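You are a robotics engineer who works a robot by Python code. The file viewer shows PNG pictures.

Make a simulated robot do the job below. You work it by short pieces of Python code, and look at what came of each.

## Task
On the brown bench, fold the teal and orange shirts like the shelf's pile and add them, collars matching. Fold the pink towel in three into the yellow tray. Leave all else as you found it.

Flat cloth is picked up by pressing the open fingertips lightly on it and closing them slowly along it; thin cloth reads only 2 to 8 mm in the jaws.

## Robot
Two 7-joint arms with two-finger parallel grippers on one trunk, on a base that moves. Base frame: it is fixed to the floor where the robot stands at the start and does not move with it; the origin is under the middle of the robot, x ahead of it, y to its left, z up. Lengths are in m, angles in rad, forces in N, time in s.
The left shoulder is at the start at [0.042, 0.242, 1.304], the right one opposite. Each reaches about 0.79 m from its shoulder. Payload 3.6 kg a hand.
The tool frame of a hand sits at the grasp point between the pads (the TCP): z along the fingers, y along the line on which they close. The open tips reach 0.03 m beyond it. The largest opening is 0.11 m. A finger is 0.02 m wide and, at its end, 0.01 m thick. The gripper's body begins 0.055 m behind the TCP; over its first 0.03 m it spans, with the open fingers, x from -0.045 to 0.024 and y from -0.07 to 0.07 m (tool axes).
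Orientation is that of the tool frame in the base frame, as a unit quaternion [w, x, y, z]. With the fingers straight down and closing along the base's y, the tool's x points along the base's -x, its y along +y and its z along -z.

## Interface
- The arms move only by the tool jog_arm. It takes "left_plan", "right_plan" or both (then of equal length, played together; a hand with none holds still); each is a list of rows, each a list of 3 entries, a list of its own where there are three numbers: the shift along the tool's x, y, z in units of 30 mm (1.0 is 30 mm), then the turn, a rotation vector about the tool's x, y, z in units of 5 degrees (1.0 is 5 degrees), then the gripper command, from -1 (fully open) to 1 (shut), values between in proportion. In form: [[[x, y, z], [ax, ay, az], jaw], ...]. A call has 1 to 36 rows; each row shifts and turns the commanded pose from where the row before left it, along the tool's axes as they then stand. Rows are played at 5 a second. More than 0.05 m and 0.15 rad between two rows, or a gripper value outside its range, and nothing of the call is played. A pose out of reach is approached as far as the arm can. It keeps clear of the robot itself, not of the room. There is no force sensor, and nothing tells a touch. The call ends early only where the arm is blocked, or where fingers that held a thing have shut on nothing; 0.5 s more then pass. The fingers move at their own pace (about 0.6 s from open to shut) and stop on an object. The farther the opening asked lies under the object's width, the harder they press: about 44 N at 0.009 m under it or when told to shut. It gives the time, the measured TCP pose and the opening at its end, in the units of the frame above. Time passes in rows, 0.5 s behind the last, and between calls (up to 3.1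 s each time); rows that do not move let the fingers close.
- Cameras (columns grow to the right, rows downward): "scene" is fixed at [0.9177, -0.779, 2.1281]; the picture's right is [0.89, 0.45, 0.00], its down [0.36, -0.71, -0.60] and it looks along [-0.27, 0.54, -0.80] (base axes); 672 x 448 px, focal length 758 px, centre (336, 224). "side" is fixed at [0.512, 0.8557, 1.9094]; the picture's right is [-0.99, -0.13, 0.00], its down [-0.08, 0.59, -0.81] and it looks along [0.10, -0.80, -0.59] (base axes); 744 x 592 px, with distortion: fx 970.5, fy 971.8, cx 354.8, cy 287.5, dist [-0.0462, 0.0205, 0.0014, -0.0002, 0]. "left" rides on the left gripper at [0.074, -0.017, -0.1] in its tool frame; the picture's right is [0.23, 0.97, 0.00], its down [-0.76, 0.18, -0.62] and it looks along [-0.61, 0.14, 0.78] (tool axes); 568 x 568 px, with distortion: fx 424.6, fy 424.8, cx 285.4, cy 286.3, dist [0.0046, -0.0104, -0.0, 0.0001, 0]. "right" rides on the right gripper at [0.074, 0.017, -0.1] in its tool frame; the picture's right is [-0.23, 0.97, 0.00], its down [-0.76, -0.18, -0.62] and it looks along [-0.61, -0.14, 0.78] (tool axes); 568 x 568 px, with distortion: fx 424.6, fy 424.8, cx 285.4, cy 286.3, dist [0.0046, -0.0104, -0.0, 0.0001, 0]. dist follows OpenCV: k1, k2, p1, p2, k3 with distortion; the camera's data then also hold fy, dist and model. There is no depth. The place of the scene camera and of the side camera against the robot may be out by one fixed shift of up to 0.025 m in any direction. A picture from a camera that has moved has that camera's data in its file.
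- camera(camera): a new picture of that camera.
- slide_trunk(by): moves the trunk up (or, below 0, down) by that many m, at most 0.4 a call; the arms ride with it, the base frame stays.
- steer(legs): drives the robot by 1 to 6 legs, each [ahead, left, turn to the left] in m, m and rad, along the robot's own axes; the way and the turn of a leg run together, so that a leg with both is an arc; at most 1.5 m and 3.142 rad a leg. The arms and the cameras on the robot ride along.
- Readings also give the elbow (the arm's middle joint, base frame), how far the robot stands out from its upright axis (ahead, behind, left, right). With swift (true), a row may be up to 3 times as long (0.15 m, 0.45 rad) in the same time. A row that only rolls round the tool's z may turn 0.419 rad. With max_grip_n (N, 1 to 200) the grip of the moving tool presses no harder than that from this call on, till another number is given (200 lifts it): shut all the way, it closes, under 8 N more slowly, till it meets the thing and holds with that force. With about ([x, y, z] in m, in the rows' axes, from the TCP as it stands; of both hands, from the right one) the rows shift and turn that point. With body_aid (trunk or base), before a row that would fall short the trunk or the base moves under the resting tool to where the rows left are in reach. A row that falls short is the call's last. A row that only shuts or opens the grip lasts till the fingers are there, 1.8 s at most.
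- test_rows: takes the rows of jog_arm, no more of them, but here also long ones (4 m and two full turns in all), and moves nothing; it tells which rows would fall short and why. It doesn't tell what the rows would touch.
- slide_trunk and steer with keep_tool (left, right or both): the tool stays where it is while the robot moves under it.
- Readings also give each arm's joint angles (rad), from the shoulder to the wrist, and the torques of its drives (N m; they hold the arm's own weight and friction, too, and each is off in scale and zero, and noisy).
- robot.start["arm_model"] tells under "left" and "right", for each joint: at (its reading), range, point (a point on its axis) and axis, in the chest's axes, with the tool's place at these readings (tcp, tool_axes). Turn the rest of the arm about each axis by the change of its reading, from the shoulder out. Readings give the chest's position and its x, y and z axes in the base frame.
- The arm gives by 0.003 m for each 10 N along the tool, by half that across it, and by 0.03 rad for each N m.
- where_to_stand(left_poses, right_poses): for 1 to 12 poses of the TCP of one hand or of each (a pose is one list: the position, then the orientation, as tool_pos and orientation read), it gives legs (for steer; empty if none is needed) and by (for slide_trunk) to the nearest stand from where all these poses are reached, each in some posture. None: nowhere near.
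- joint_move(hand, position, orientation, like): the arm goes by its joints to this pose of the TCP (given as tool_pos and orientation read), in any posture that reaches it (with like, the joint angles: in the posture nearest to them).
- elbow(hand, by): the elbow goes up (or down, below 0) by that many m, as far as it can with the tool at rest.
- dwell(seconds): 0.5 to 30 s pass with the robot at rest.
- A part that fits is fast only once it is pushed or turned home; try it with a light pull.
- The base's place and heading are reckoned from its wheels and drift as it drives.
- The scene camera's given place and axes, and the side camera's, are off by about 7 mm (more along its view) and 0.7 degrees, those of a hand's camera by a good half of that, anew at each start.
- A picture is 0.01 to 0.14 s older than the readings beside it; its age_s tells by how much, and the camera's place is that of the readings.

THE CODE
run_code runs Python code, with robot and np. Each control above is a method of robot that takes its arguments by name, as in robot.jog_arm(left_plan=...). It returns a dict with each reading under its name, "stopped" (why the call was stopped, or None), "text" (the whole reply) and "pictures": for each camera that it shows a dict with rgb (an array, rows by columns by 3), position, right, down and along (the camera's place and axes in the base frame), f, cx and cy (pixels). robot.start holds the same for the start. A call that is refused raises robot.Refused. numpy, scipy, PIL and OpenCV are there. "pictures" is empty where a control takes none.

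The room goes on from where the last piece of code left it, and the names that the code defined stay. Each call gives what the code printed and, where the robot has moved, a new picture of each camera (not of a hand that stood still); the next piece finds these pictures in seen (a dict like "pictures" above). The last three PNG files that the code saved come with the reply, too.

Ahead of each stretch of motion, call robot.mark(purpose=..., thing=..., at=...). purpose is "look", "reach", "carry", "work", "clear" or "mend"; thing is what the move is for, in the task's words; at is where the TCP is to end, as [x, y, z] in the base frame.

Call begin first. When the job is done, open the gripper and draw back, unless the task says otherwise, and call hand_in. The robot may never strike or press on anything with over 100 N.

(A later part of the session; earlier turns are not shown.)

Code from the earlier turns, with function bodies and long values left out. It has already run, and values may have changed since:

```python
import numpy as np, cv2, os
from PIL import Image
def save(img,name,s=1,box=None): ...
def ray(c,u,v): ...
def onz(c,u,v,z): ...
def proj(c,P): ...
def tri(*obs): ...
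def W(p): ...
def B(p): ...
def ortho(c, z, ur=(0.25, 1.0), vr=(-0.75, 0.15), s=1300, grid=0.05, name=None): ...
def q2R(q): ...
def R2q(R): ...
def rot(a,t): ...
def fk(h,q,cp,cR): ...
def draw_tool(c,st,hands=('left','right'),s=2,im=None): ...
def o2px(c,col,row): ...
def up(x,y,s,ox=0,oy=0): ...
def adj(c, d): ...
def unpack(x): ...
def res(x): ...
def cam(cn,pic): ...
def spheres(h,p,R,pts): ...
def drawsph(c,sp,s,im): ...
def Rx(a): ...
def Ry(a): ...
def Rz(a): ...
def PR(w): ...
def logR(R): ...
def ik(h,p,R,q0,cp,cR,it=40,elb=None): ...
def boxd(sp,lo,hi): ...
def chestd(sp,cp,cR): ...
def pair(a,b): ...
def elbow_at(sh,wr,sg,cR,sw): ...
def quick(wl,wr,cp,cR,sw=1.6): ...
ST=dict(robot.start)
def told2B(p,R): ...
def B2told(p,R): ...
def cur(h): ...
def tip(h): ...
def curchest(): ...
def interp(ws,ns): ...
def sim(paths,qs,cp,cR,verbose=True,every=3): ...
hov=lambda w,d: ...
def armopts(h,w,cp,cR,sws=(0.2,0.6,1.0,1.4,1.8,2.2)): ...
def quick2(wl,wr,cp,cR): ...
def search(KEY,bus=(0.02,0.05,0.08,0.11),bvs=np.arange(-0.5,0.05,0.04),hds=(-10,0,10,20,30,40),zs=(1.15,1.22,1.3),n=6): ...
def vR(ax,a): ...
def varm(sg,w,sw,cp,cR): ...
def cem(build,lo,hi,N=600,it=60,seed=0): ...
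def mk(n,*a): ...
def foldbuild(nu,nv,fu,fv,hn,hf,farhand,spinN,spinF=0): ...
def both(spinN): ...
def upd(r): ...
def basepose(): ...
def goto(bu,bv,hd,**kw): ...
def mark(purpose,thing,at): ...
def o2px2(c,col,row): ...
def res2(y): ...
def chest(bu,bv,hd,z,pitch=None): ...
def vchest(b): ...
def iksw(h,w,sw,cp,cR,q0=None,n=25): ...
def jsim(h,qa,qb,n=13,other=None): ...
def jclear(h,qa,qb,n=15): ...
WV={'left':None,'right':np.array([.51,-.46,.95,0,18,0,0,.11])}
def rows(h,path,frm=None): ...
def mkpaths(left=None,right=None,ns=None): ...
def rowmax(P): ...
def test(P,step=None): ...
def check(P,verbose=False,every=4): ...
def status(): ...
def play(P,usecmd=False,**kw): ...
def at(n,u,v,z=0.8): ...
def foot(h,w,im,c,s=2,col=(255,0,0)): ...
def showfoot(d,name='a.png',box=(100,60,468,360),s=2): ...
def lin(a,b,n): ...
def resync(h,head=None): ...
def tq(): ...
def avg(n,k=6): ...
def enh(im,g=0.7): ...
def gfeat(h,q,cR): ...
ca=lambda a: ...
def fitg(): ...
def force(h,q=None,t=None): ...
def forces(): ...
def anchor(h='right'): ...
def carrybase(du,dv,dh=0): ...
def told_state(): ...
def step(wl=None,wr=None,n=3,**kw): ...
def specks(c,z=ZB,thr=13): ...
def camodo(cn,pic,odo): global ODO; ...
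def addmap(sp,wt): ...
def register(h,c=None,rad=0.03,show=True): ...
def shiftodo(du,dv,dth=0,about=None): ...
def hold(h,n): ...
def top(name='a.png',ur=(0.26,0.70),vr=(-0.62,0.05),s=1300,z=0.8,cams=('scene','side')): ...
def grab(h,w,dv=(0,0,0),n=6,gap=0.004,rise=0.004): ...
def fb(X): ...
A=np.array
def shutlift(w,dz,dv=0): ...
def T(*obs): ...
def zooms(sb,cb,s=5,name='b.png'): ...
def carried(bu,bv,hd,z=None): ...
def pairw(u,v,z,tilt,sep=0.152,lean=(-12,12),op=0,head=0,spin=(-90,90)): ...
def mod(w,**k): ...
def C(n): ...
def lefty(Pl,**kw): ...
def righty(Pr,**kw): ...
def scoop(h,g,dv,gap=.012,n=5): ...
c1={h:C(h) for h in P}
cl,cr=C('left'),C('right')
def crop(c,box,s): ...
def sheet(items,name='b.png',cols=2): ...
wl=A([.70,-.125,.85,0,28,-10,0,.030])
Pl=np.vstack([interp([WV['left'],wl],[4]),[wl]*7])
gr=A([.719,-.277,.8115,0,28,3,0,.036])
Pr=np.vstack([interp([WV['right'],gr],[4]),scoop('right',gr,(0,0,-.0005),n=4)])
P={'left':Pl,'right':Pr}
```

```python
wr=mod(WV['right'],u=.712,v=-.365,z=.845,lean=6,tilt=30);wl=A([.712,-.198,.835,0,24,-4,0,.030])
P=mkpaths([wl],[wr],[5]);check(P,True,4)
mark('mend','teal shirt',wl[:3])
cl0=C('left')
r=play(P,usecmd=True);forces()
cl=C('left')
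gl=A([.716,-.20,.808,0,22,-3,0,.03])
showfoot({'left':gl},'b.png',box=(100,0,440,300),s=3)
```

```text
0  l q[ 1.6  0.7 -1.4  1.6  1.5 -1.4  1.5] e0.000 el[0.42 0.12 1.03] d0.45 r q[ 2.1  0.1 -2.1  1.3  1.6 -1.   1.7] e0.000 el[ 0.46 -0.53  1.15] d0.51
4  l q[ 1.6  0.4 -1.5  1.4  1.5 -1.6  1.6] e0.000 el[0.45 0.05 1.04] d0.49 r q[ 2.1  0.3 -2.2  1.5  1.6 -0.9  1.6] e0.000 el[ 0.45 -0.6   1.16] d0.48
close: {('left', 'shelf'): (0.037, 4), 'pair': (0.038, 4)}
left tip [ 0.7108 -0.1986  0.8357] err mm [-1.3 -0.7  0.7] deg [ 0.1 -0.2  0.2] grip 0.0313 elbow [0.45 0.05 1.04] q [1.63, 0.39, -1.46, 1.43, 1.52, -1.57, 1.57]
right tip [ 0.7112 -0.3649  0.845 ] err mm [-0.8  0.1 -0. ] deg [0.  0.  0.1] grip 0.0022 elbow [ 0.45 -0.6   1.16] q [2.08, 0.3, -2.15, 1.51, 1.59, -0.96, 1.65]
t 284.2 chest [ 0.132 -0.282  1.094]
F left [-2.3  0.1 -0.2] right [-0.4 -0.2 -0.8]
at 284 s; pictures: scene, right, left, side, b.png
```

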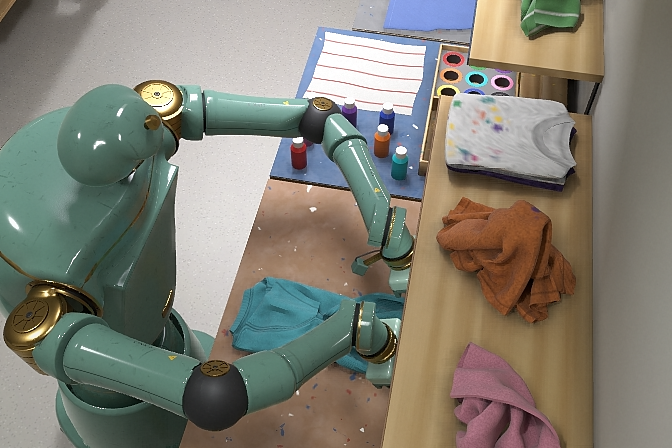

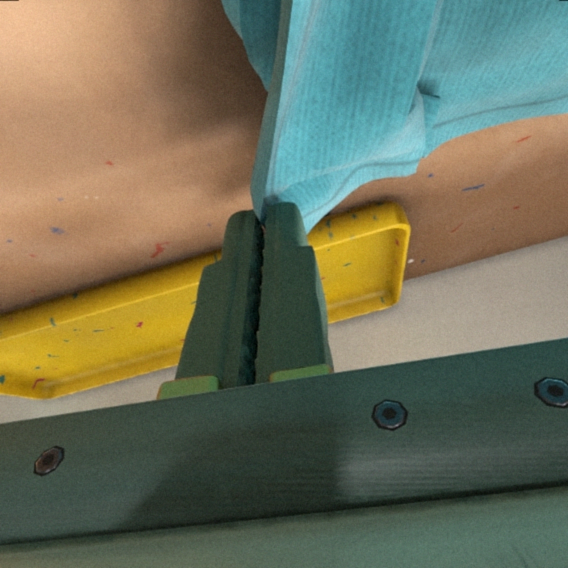

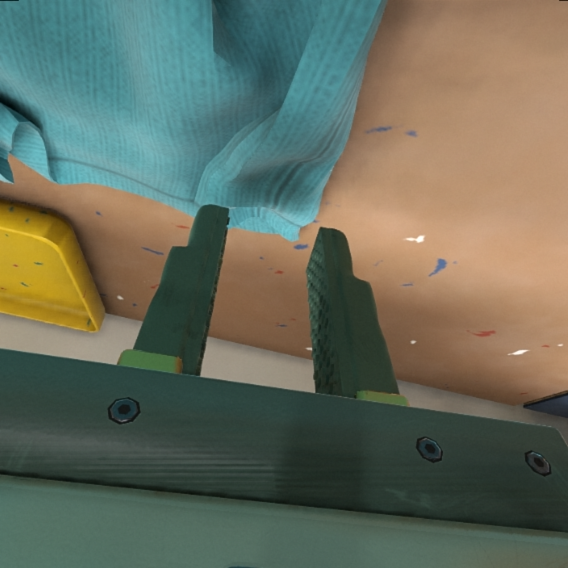

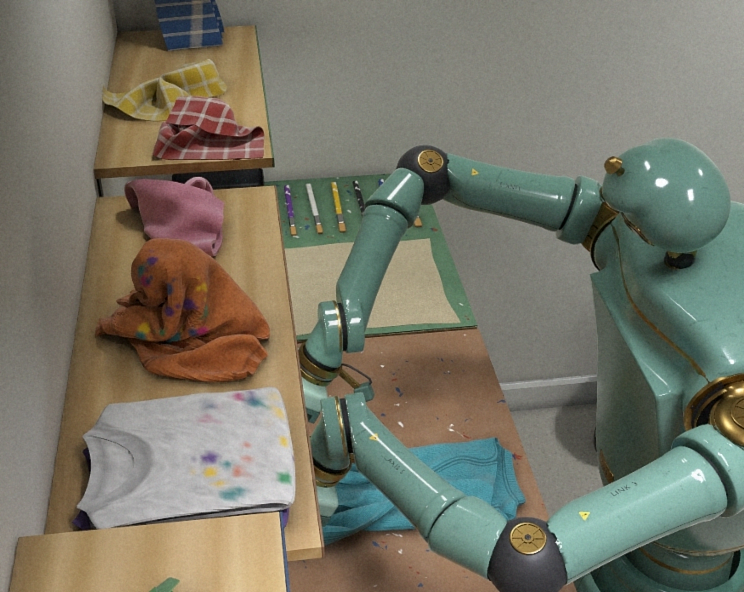

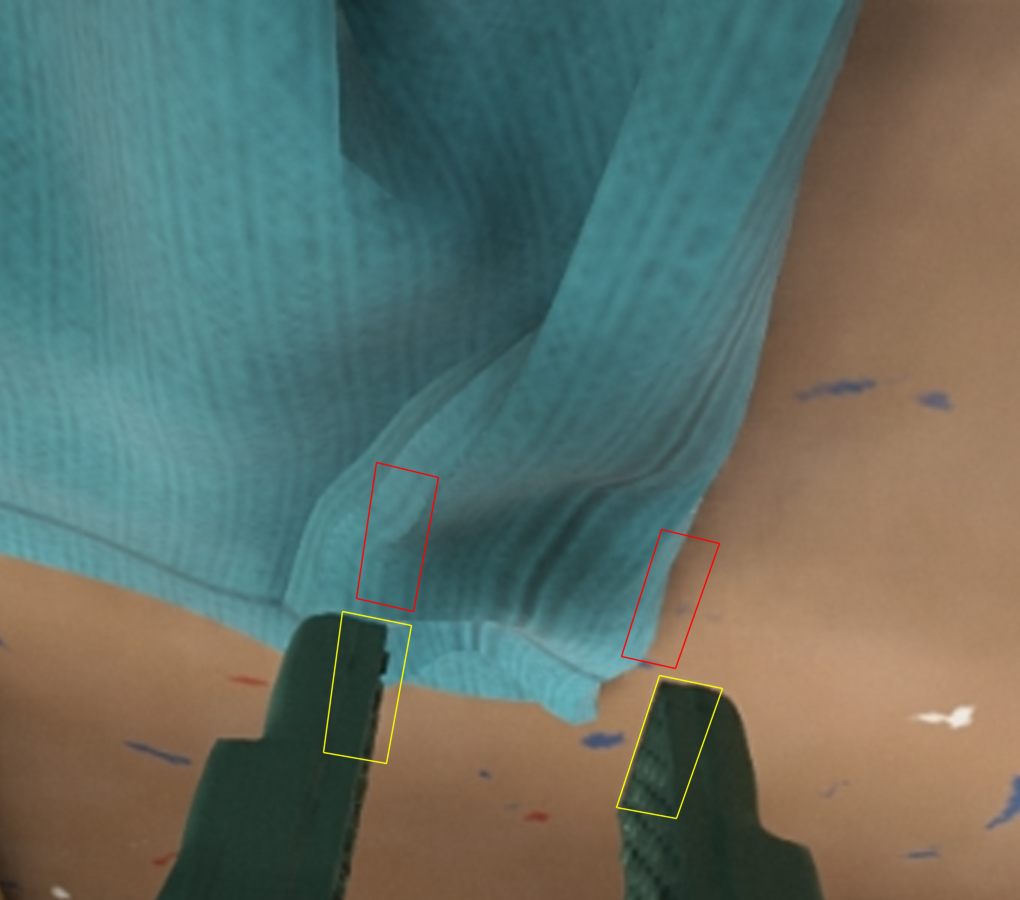

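```python
gl=A([.720,-.201,.8080,0,22,-2,0,.028])
Pl=np.vstack([interp([WV['left'],gl],[3]),scoop('left',gl,(0,.005,-.0003),gap=.011,n=4)])
mark('mend','teal shirt',gl[:3])
r=lefty(Pl)
if ST['left_grip_width']>0.001:
    r=step(mod(WV['left'],dz=.028,dv=.02,tilt=27),None,3);status()
forces()
save(enh(avg('left',4),0.8),'b.png',2)
```

```text
left tip [ 0.7191 -0.1964  0.8093] err mm [-0.8 -0.5  0.5] deg [ 0.2  0.3 -0.1] grip 0.0022 elbow [0.45 0.03 1.03] q [1.6, 0.34, -1.47, 1.31, 1.52, -1.56, 1.48]
right tip [ 0.7113 -0.3649  0.8453] err mm [-0.7  0.2  0.3] deg [-0.1 -0.   0.2] grip 0.0022 elbow [ 0.45 -0.6   1.16] q [2.09, 0.3, -2.15, 1.51, 1.59, -0.96, 1.65]
t 287.1 chest [ 0.132 -0.282  1.094]
left tip [ 0.719  -0.1758  0.8377] err mm [-1.1  0.2  0.7] deg [-0.  -0.3  0. ] grip 0.0022 elbow [0.44 0.06 1.04] q [1.63, 0.44, -1.46, 1.47, 1.46, -1.56, 1.55]
right tip [ 0.7114 -0.365   0.8452] err mm [-0.6  0.   0.2] deg [-0.1  0.   0. ] grip 0.0022 elbow [ 0.45 -0.6   1.16] q [2.08, 0.3, -2.15, 1.51, 1.59, -0.96, 1.65]
t 288.2 chest [ 0.132 -0.282  1.094]
F left [-3.4  0.4  1.2] right [-0.5 -0.5 -0.5]
at 288 s; pictures: scene, left, side, b.png
```

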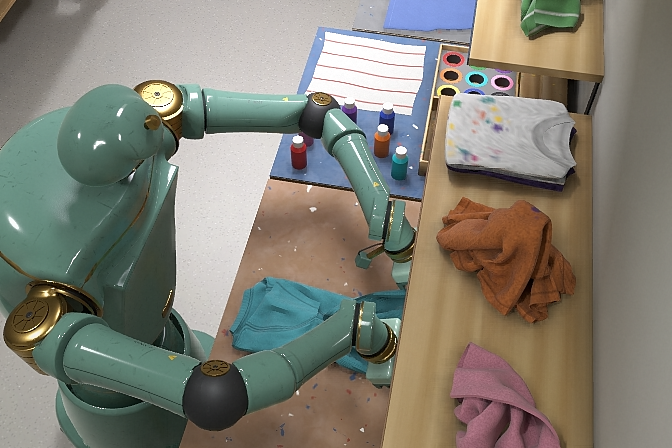

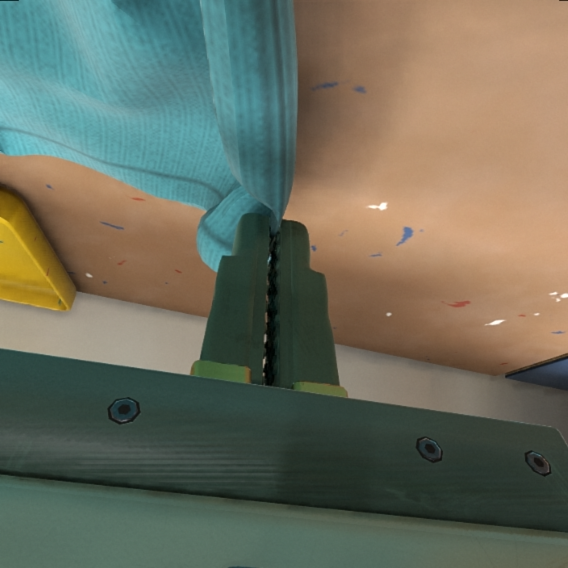

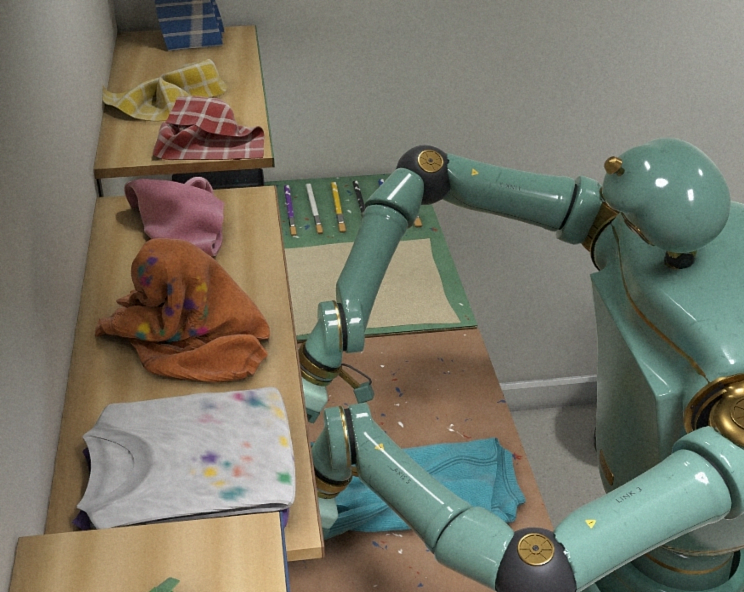

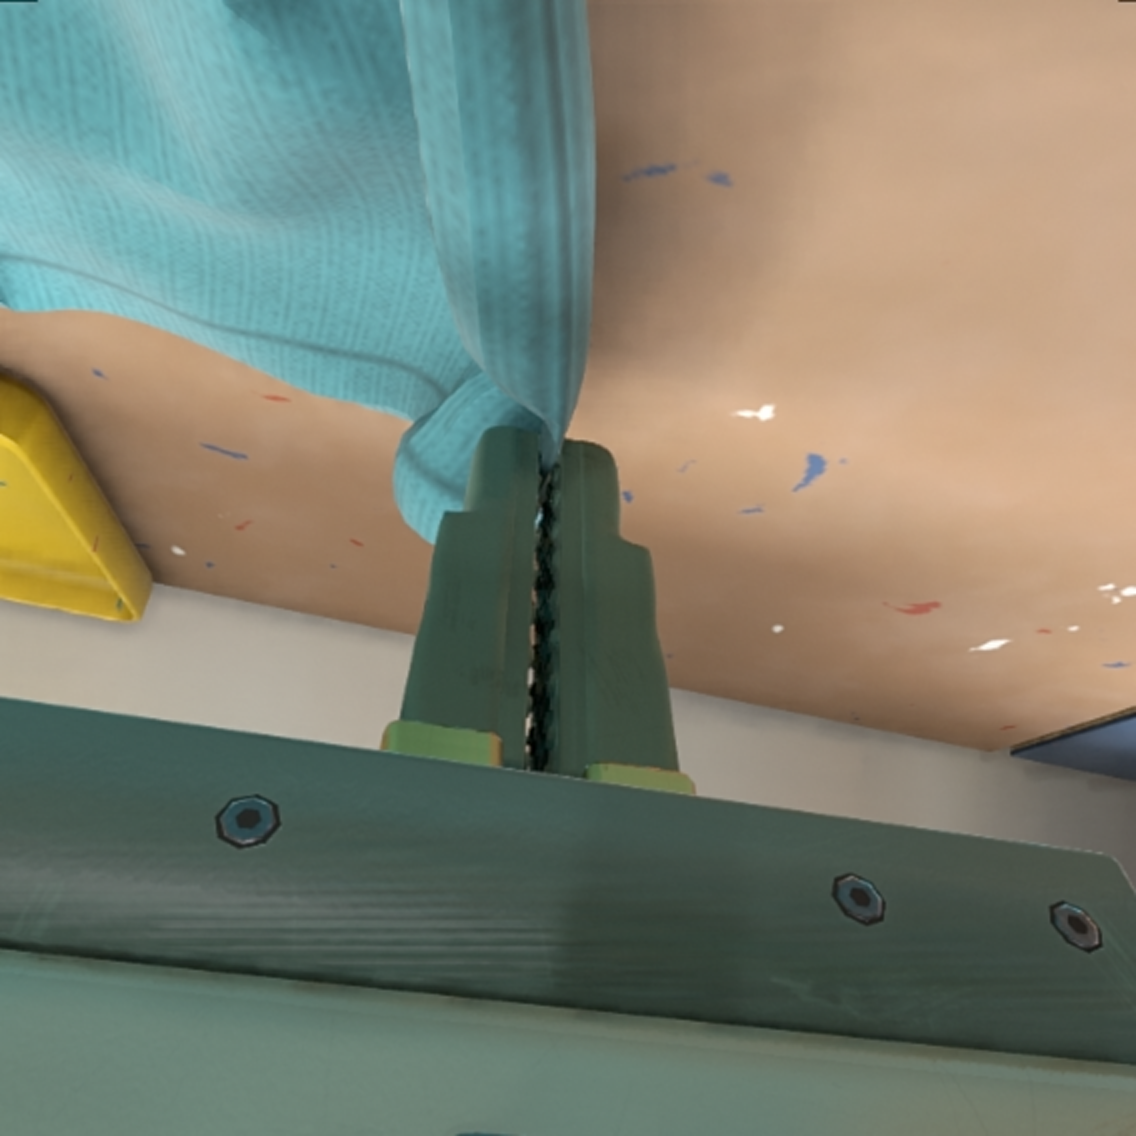

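```python
Lw=[A([.708,-.145,.848,0,28,-8,0,0]),A([.698,-.114,.838,0,27,-16,0,0])]
Rw=[A([.706,-.393,.850,0,29,10,0,0]),A([.698,-.420,.838,0,27,16,0,0])]
P=mkpaths(Lw,Rw,[3,3]);check(P,True,5)
mark('mend','teal shirt',Lw[-1][:3])
r=play(P,usecmd=True);forces()
top('a.png',(0.30,0.68),(-0.47,-0.08),1600,0.805)
```

```text
0  l q[ 1.6  0.5 -1.5  1.5  1.5 -1.5  1.5] e0.000 el[0.44 0.07 1.04] d0.48 r q[ 2.1  0.3 -2.1  1.5  1.6 -1.   1.6] e0.000 el[ 0.44 -0.6   1.15] d0.48
5  l q[ 1.5  0.7 -1.3  1.7  1.5 -1.3  1.4] e0.000 el[0.4  0.15 1.02] d0.45 r q[ 2.   0.6 -2.1  1.6  1.6 -0.8  1.4] e0.000 el[ 0.42 -0.67  1.14] d0.46
close: {('left', 'shelf'): (0.041, 0), 'pair': (0.07, 0), ('right', 'shelf'): (0.05, 2)}
left tip [ 0.6966 -0.1137  0.839 ] err mm [-1.4  0.3  1. ] deg [-0.1 -0.1 -0.1] grip 0.0022 elbow [0.39 0.15 1.02] q [1.51, 0.75, -1.34, 1.66, 1.49, -1.31, 1.38]
right tip [ 0.6975 -0.4198  0.8383] err mm [-0.6  0.2  0.3] deg [-0.1 -0.2  0. ] grip 0.0022 elbow [ 0.42 -0.67  1.14] q [2.06, 0.56, -2.13, 1.62, 1.6, -0.79, 1.46]
t 290.0 chest [ 0.132 -0.282  1.095]
F left [-2.  -0.8 -0.6] right [-0.3  0.2 -0.3]
at 290 s; pictures: scene, right, left, side, a.png
```

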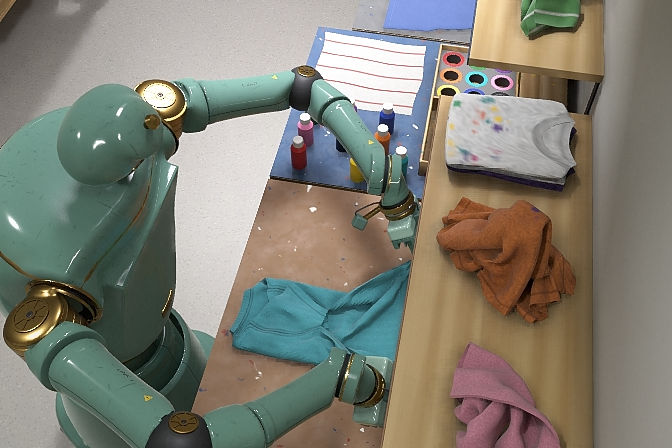

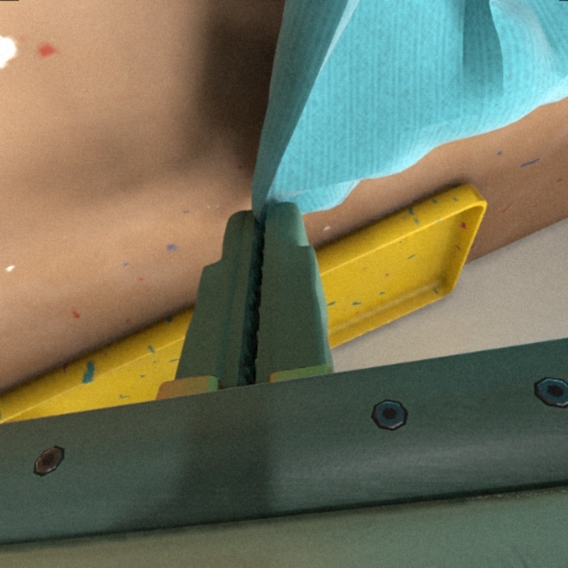

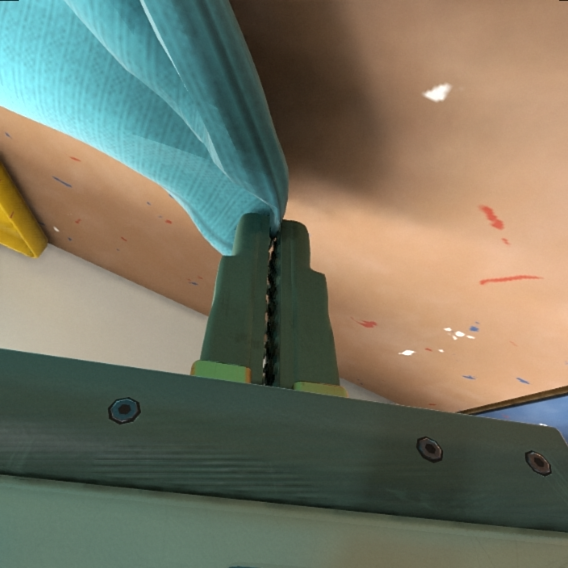

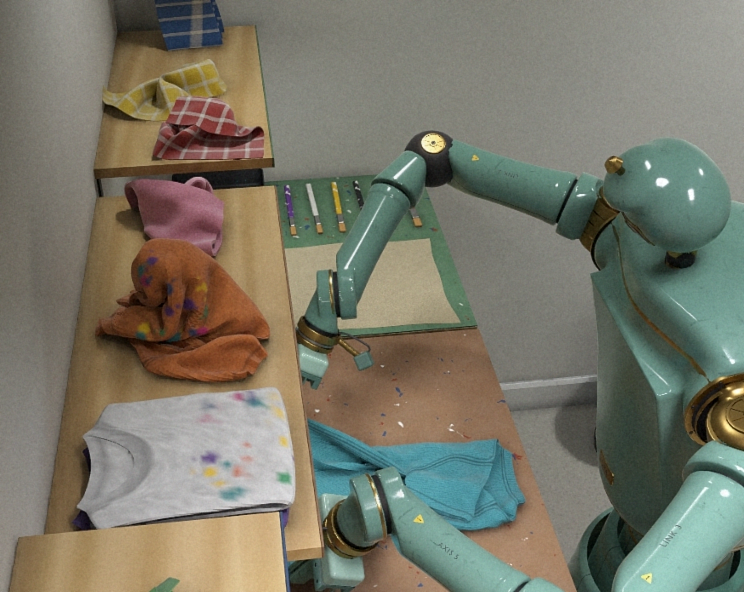

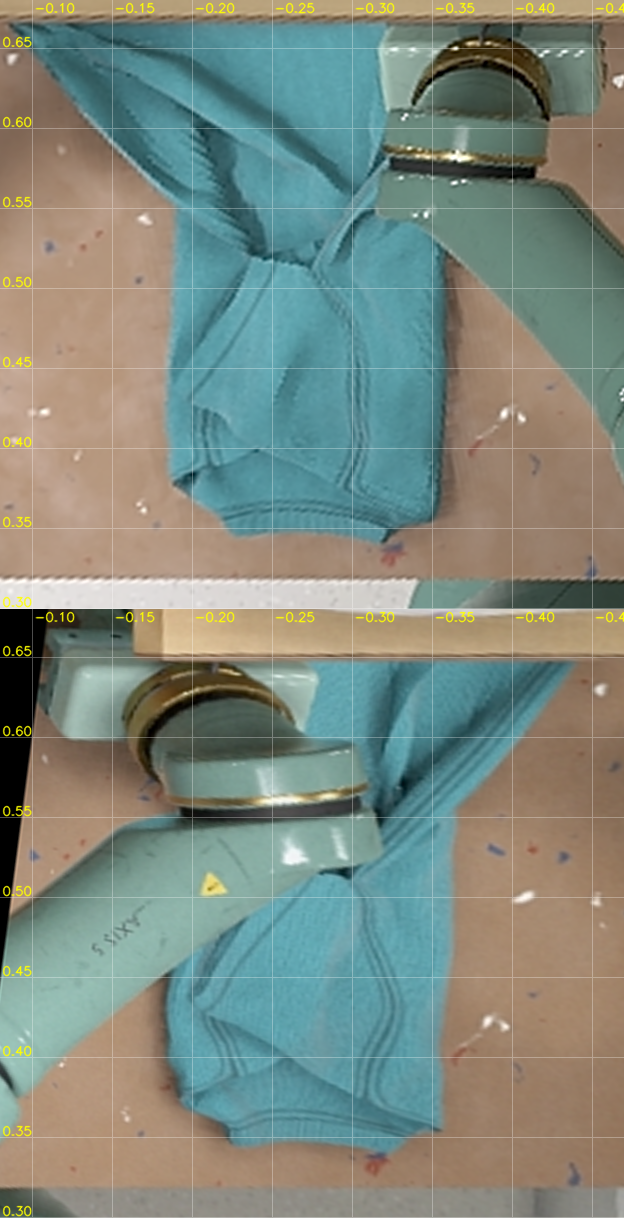

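```python
Lw=[A([.706,-.111,.813,0,24,-18,0,0]),A([.714,-.135,.848,0,27,-10,0,0]),A([.724,-.182,.864,0,30,0,0,0]),A([.738,-.252,.822,0,27,10,0,0])]
rw=A([.706,-.422,.813,0,24,18,0,0])
P=mkpaths(Lw,[rw]*4,[3,3,3,5]);print(rowmax(P));check(P,True,4)
```

```text
{'left': (np.float64(0.023), np.float64(0.066)), 'right': (np.float64(0.013), np.float64(0.03))}
0  l q[ 1.5  0.7 -1.3  1.6  1.5 -1.3  1.3] e0.000 el[0.4  0.15 1.02] d0.45 r q[ 2.   0.6 -2.1  1.6  1.6 -0.8  1.4] e0.000 el[ 0.42 -0.67  1.14] d0.46
4  l q[ 1.5  0.7 -1.4  1.6  1.5 -1.4  1.4] e0.000 el[0.41 0.13 1.02] d0.47 r q[ 2.   0.5 -2.1  1.5  1.7 -0.8  1.3] e0.000 el[ 0.42 -0.67  1.12] d0.48
8  l q[ 1.7  0.4 -1.5  1.5  1.5 -1.6  1.6] e0.000 el[0.45 0.06 1.05] d0.48 r q[ 2.   0.5 -2.1  1.5  1.7 -0.8  1.3] e0.000 el[ 0.42 -0.67  1.12] d0.48
12  l q[ 1.7  0.1 -1.5  1.1  1.4 -1.7  1.6] e0.000 el[ 0.46 -0.05  1.04] d0.54 r q[ 2.   0.5 -2.1  1.5  1.7 -0.8  1.3] e0.000 el[ 0.42 -0.67  1.12] d0.48
13  l q[ 1.7  0.1 -1.6  1.1  1.4 -1.7  1.5] e0.000 el[ 0.46 -0.06  1.04] d0.55 r q[ 2.   0.5 -2.1  1.5  1.7 -0.8  1.3] e0.000 el[ 0.42 -0.67  1.12] d0.48
close: {('left', 'shelf'): (0.028, 9), 'pair': (0.043, 13)}
at 290 s; pictures: none, as the robot has not moved
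```

```python
mark('work','teal shirt',Lw[-1][:3])
r=play(P,usecmd=True);forces()
top('a.png',(0.30,0.68),(-0.47,-0.08),1600,0.805)
```

```text
left tip [ 0.7365 -0.2517  0.823 ] err mm [-1.5  0.4  1. ] deg [-0.   0.  -0.1] grip 0.0022 elbow [ 0.46 -0.05  1.04] q [1.66, 0.06, -1.56, 1.07, 1.45, -1.68, 1.55]
right tip [ 0.7056 -0.4216  0.8134] err mm [-0.4  0.4  0.3] deg [ 0.1 -0.2  0. ] grip 0.0022 elbow [ 0.42 -0.67  1.12] q [1.97, 0.55, -2.09, 1.52, 1.72, -0.76, 1.28]
t 293.4 chest [ 0.132 -0.282  1.094]
F left [-1.3 -0.4 -0.8] right [-1.3 -1.2  0.4]
at 293 s; pictures: scene, right, left, side, a.png
```

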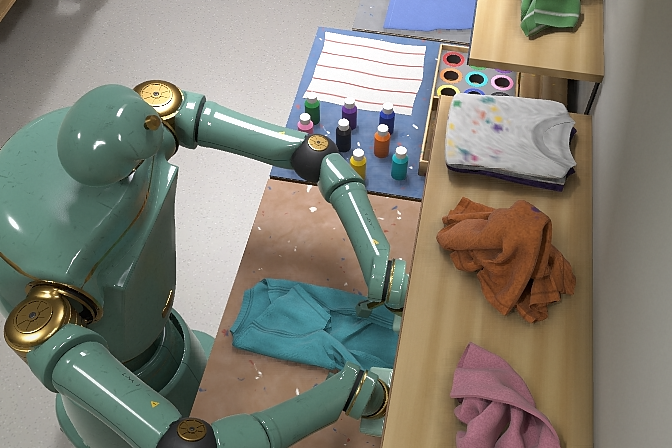

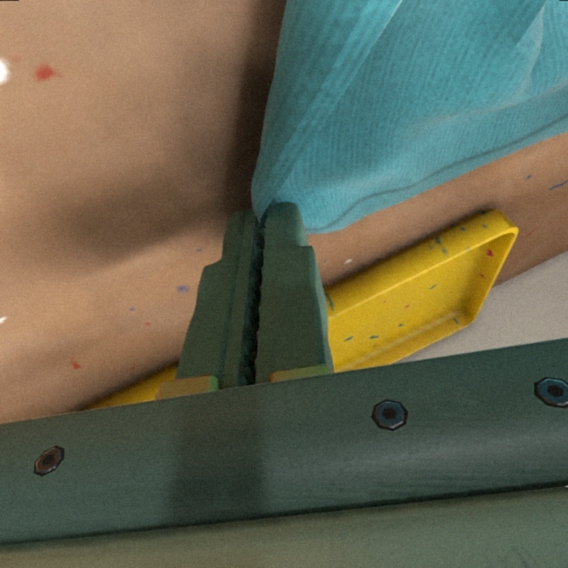

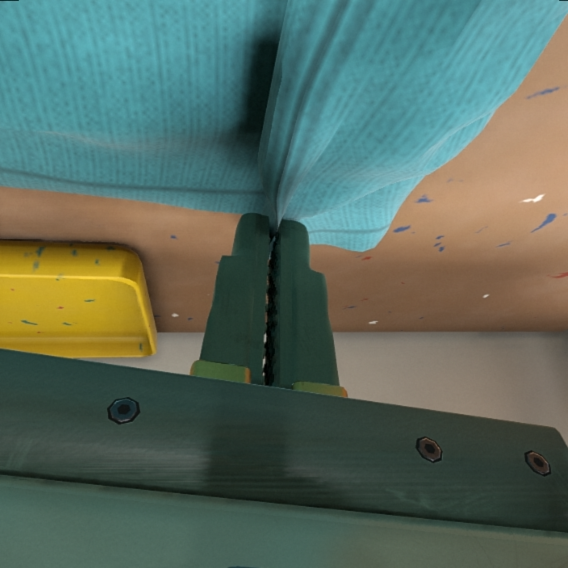

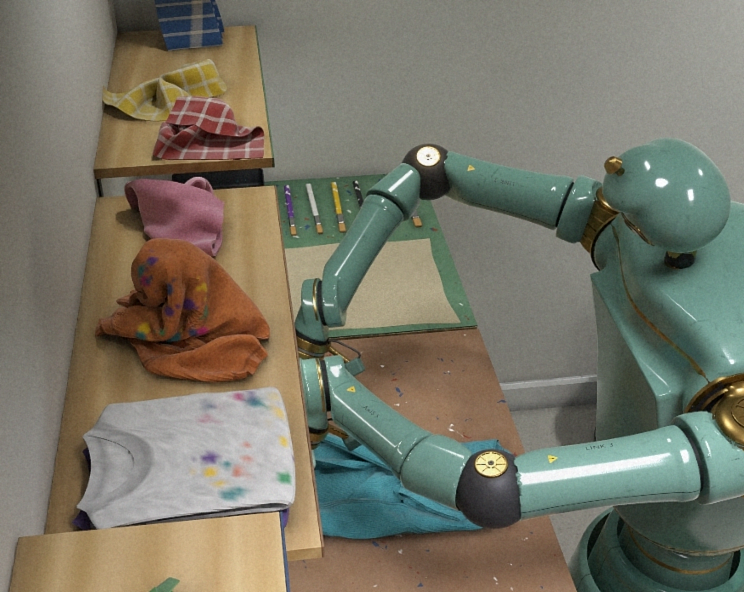

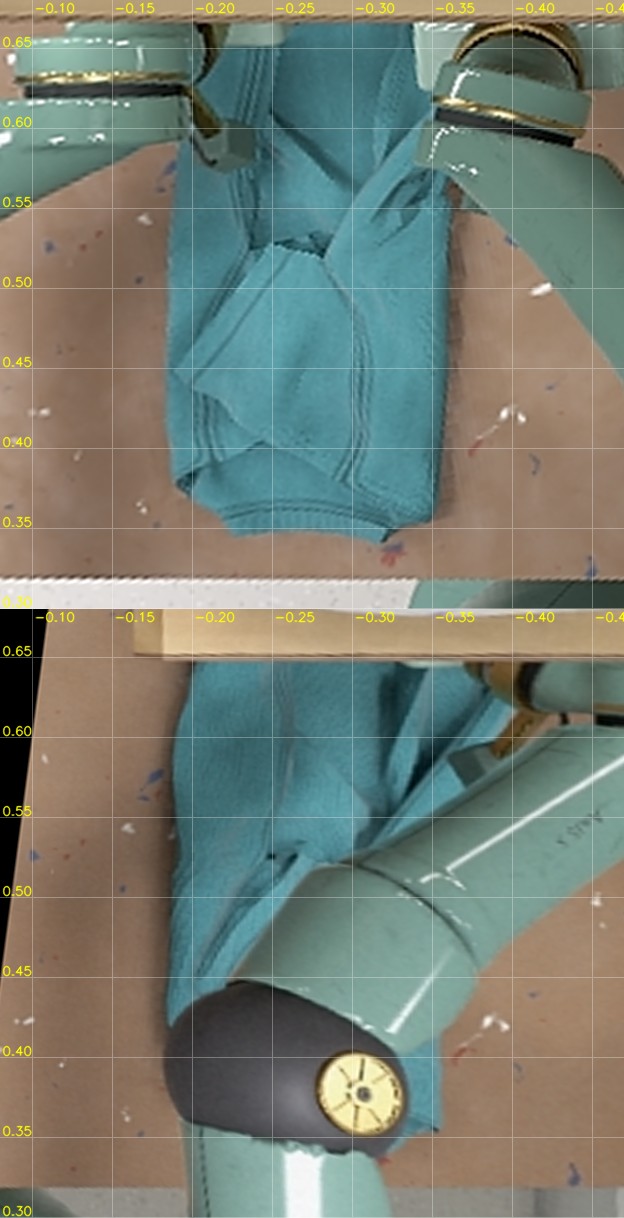

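```python
l0,r0=WV['left'].copy(),WV['right'].copy()
Lw=[mod(l0,z=.813,dv=-.002),mod(l0,z=.815,dv=-.008,op=.024),mod(l0,z=.85,du=-.016,dv=-.004,op=.028,tilt=32),A([.68,-.17,.875,-8,28,0,0,.03]),A([.61,-.12,.885,-30,20,-6,0,.034]),A([.53,-.135,.885,-58,12,-6,0,.036])]
Rw=[r0,r0,mod(r0,du=.003,dv=.008,z=.826),A([.715,-.396,.850,0,28,9,0,0]),A([.725,-.352,.864,0,31,0,0,0]),A([.737,-.284,.820,0,30,-8,0,0])]
P=mkpaths(Lw,Rw,[2,2,2,4,4,5]);print(rowmax(P));check(P,True,4)
```

```text
{'left': (np.float64(0.031), np.float64(0.134)), 'right': (np.float64(0.023), np.float64(0.056))}
0  l q[ 1.7  0.  -1.6  1.   1.4 -1.7  1.5] e0.000 el[ 0.46 -0.06  1.04] d0.55 r q[ 2.   0.6 -2.1  1.5  1.7 -0.8  1.3] e0.000 el[ 0.42 -0.67  1.12] d0.48
4  l q[ 1.7  0.1 -1.6  1.1  1.4 -1.7  1.6] e0.000 el[ 0.46 -0.05  1.04] d0.54 r q[ 2.   0.5 -2.1  1.5  1.7 -0.8  1.3] e0.000 el[ 0.42 -0.67  1.12] d0.48
8  l q[ 1.7  0.4 -1.5  1.6  1.5 -1.7  1.6] e0.000 el[0.45 0.06 1.06] d0.46 r q[ 2.1  0.4 -2.1  1.5  1.7 -0.9  1.4] e0.000 el[ 0.43 -0.64  1.15] d0.48
12  l q[ 1.7  0.7 -1.4  1.9  1.7 -1.7  1.3] e0.000 el[0.4  0.15 1.07] d0.40 r q[ 2.1  0.2 -2.2  1.4  1.7 -1.   1.6] e0.000 el[ 0.45 -0.58  1.17] d0.49
16  l q[ 1.7  0.8 -1.5  2.1  1.9 -1.8  1. ] e0.000 el[0.39 0.16 1.07] d0.35 r q[ 2.  -0.  -2.2  1.1  1.8 -1.2  1.6] e0.000 el[ 0.46 -0.49  1.14] d0.54
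18  l q[ 1.7  0.8 -1.5  2.1  2.  -1.8  0.9] e0.000 el[0.39 0.16 1.08] d0.34 r q[ 2.  -0.1 -2.2  1.   1.8 -1.2  1.5] e0.000 el[ 0.45 -0.46  1.12] d0.55
close: {'pair': (0.028, 5), ('left', 'shelf'): (0.048, 7), ('right', 'shelf'): (0.032, 13)}
at 293 s; pictures: none, as the robot has not moved
```

```python
Rw[2]=r0;Lw[2]=mod(l0,z=.85,du=-.016,dv=.002,op=.028,tilt=32,lean=6)
P=mkpaths(Lw,Rw,[2,2,2,4,4,5]);check(P)
mark('work','teal shirt',Rw[-1][:3])
r=play(P,usecmd=True);forces()
top('a.png',(0.30,0.68),(-0.47,-0.08),1600,0.805)
```

```text
close: {'pair': (0.036, 3), ('left', 'shelf'): (0.047, 6), ('right', 'shelf'): (0.032, 13)}
left tip [ 0.5292 -0.1342  0.8857] err mm [-0.8  0.7  0.7] deg [0.1 0.1 0.1] grip 0.0367 elbow [0.39 0.16 1.08] q [1.77, 0.81, -1.47, 2.15, 1.96, -1.81, 0.92]
right tip [ 0.7365 -0.2834  0.8201] err mm [-0.5  0.6  0.1] deg [-0.1 -0.   0. ] grip 0.0022 elbow [ 0.46 -0.47  1.11] q [1.94, -0.11, -2.13, 1.02, 1.75, -1.24, 1.56]
t 297.8 chest [ 0.132 -0.282  1.093]
F left [-1.3  0.  -0.1] right [-2.1 -0.8  1.1]
at 298 s; pictures: scene, right, left, side, a.png
```

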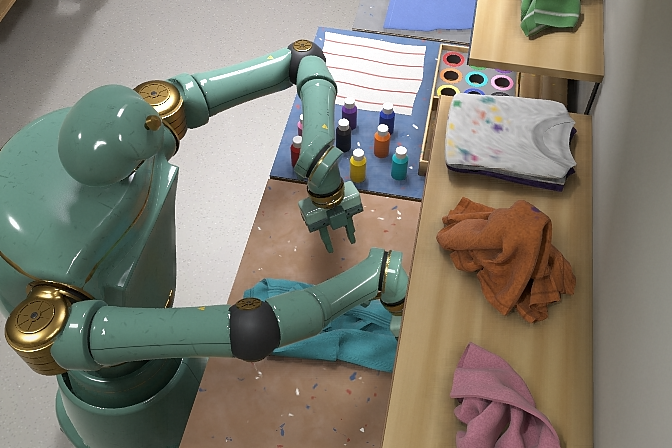

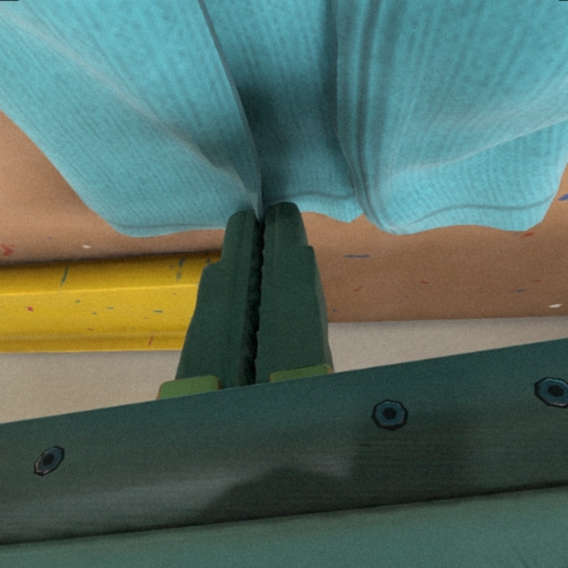

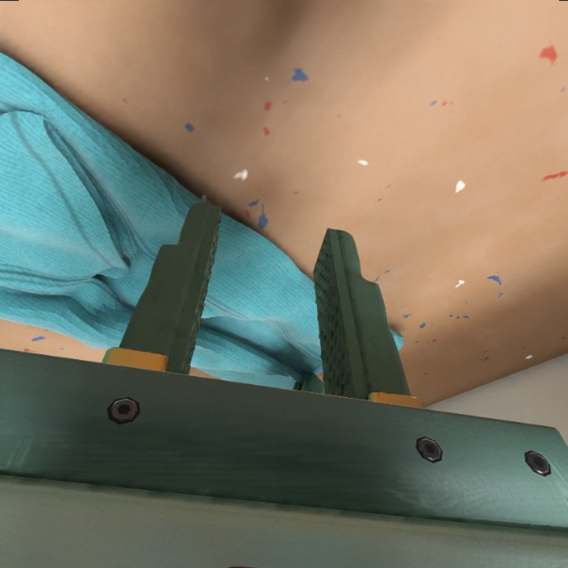

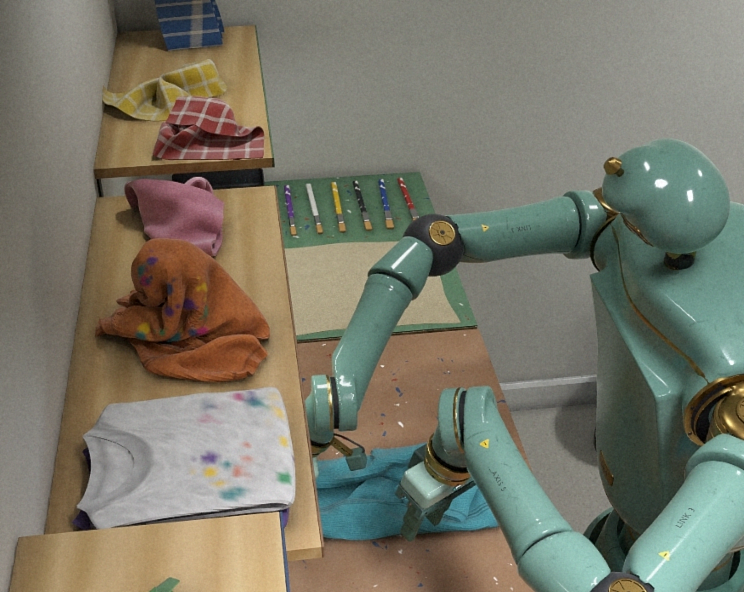

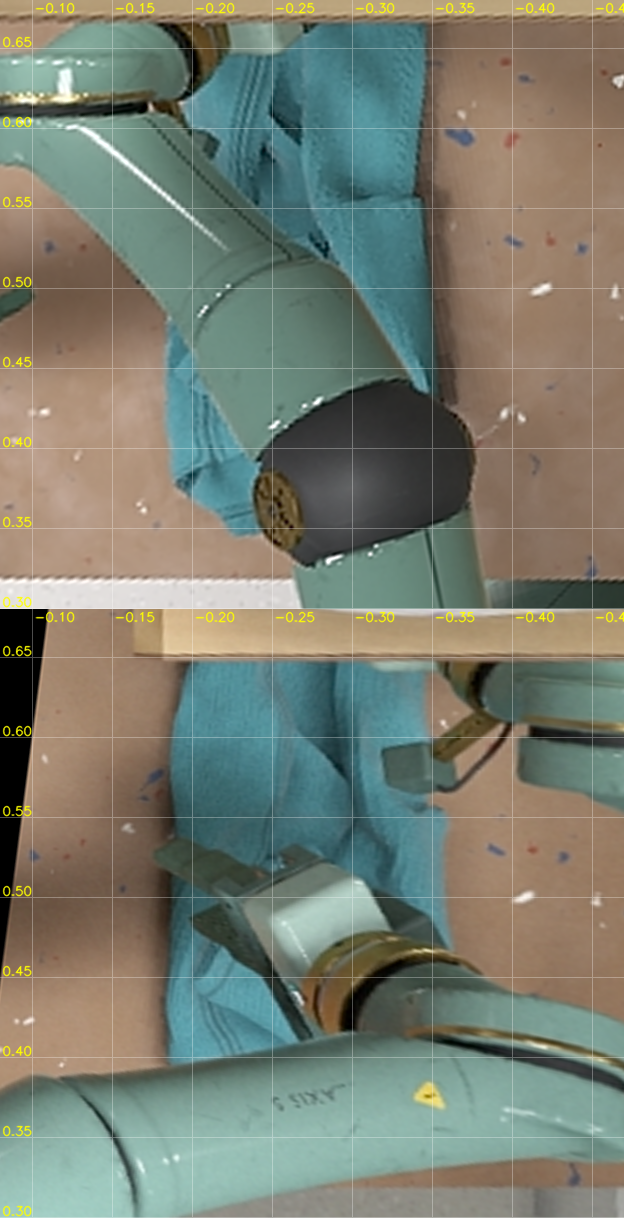

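```python
l0,r0=WV['left'].copy(),WV['right'].copy()
Rw=[mod(r0,z=.814,dv=-.007),mod(r0,z=.816,dv=-.004,op=.024),mod(r0,z=.853,du=-.018,dv=-.01,op=.028,tilt=33,lean=-3,spin=4),A([.61,-.325,.885,32,22,5,0,.034]),A([.48,-.338,.882,66,7,8,0,.036]),A([.366,-.338,.852,90,-4,8,0,.038])]
Lw=[mod(l0,du=-.012,spin=-62),mod(l0,du=-.03,spin=-67,tilt=9),mod(l0,du=-.06,dv=-.01,spin=-74,tilt=6),A([.42,-.17,.875,-86,0,-6,0,.036]),A([.392,-.19,.862,-90,-3,-6,0,.036]),A([.380,-.199,.852,-90,-4,-6,0,.036])]
P=mkpaths(Lw,Rw,[2,2,3,5,5,5]);print(rowmax(P));check(P,True,6)
```

```text
{'left': (np.float64(0.012), np.float64(0.055)), 'right': (np.float64(0.03), np.float64(0.136))}
0  l q[ 1.8  0.8 -1.5  2.2  2.  -1.8  0.9] e0.000 el[0.39 0.16 1.08] d0.33 r q[ 1.9 -0.1 -2.1  1.   1.7 -1.2  1.6] e0.000 el[ 0.46 -0.47  1.11] d0.55
6  l q[ 1.8  0.8 -1.5  2.3  2.1 -1.9  0.8] e0.000 el[0.39 0.16 1.08] d0.30 r q[ 2.1  0.  -2.1  1.3  1.7 -1.2  1.7] e0.000 el[ 0.46 -0.51  1.15] d0.51
12  l q[ 1.7  0.7 -1.5  2.4  2.2 -1.9  0.7] e0.000 el[0.41 0.14 1.07] d0.28 r q[ 2.2  0.3 -2.   1.9  1.8 -1.2  1.2] e0.000 el[ 0.43 -0.61  1.2 ] d0.40
18  l q[ 1.7  0.6 -1.5  2.4  2.1 -1.8  0.8] e0.000 el[0.42 0.12 1.06] d0.28 r q[ 2.2  0.5 -1.9  2.3  2.  -1.3  0.7] e0.000 el[ 0.42 -0.64  1.19] d0.31
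21  l q[ 1.7  0.6 -1.5  2.4  2.1 -1.8  0.8] e0.000 el[0.43 0.11 1.06] d0.28 r q[ 2.1  0.4 -1.9  2.4  2.  -1.2  0.6] e0.000 el[ 0.43 -0.64  1.17] d0.28
close: {'pair': (0.051, 21), ('right', 'chest'): (0.043, 21)}
at 298 s; pictures: none, as the robot has not moved
```

```python
mark('clear','teal shirt',Rw[2][:3])
r=play({h:P[h][:12] for h in P},usecmd=True);cmid=C('right')
mark('reach','teal shirt',Rw[-1][:3])
r=play({h:P[h][12:] for h in P},usecmd=True);forces()
ims=[ortho(cmid,0.806,(0.30,0.80),(-0.42,-0.12),1500),ortho(C('side'),0.806,(0.30,0.80),(-0.42,-0.12),1500),ortho(C('scene'),0.806,(0.30,0.80),(-0.42,-0.12),1500)]
Image.fromarray(np.hstack(ims)).save('a.png')
gl=A([.378,-.203,.8025,-90,6,-5,0,.038]);gr=A([.362,-.337,.8034,90,5,7,0,.038])
showfoot({'left':gl,'right':gr},'b.png',box=(120,60,440,340))
```

```text
left tip [ 0.4191 -0.1696  0.8754] err mm [-1.1  0.4  0.4] deg [ 0.1 -0.3  0.1] grip 0.0367 elbow [0.41 0.14 1.08] q [1.77, 0.73, -1.49, 2.36, 2.15, -1.85, 0.73]
right tip [ 0.6101 -0.3245  0.8853] err mm [0.1 0.4 0.3] deg [0.3 0.  0. ] grip 0.0331 elbow [ 0.43 -0.6   1.19] q [2.22, 0.31, -2.05, 1.8, 1.8, -1.2, 1.3]
t 300.8 chest [ 0.132 -0.282  1.093]
left tip [ 0.3788 -0.1984  0.8531] err mm [-1.3  0.6  1.1] deg [-0.  -0.1  0. ] grip 0.0367 elbow [0.43 0.11 1.06] q [1.71, 0.61, -1.54, 2.39, 2.1, -1.81, 0.78]
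right tip [ 0.3651 -0.3384  0.8524] err mm [-0.9 -0.5  0.4] deg [ 0.1 -0.   0. ] grip 0.0364 elbow [ 0.43 -0.64  1.17] q [2.12, 0.45, -1.92, 2.38, 1.99, -1.26, 0.62]
t 303.2 chest [ 0.132 -0.282  1.093]
F left [-0.7  1.   2.5] right [ 0.7 -1.3  0.5]
at 303 s; pictures: scene, right, left, side, a.png, b.png
```

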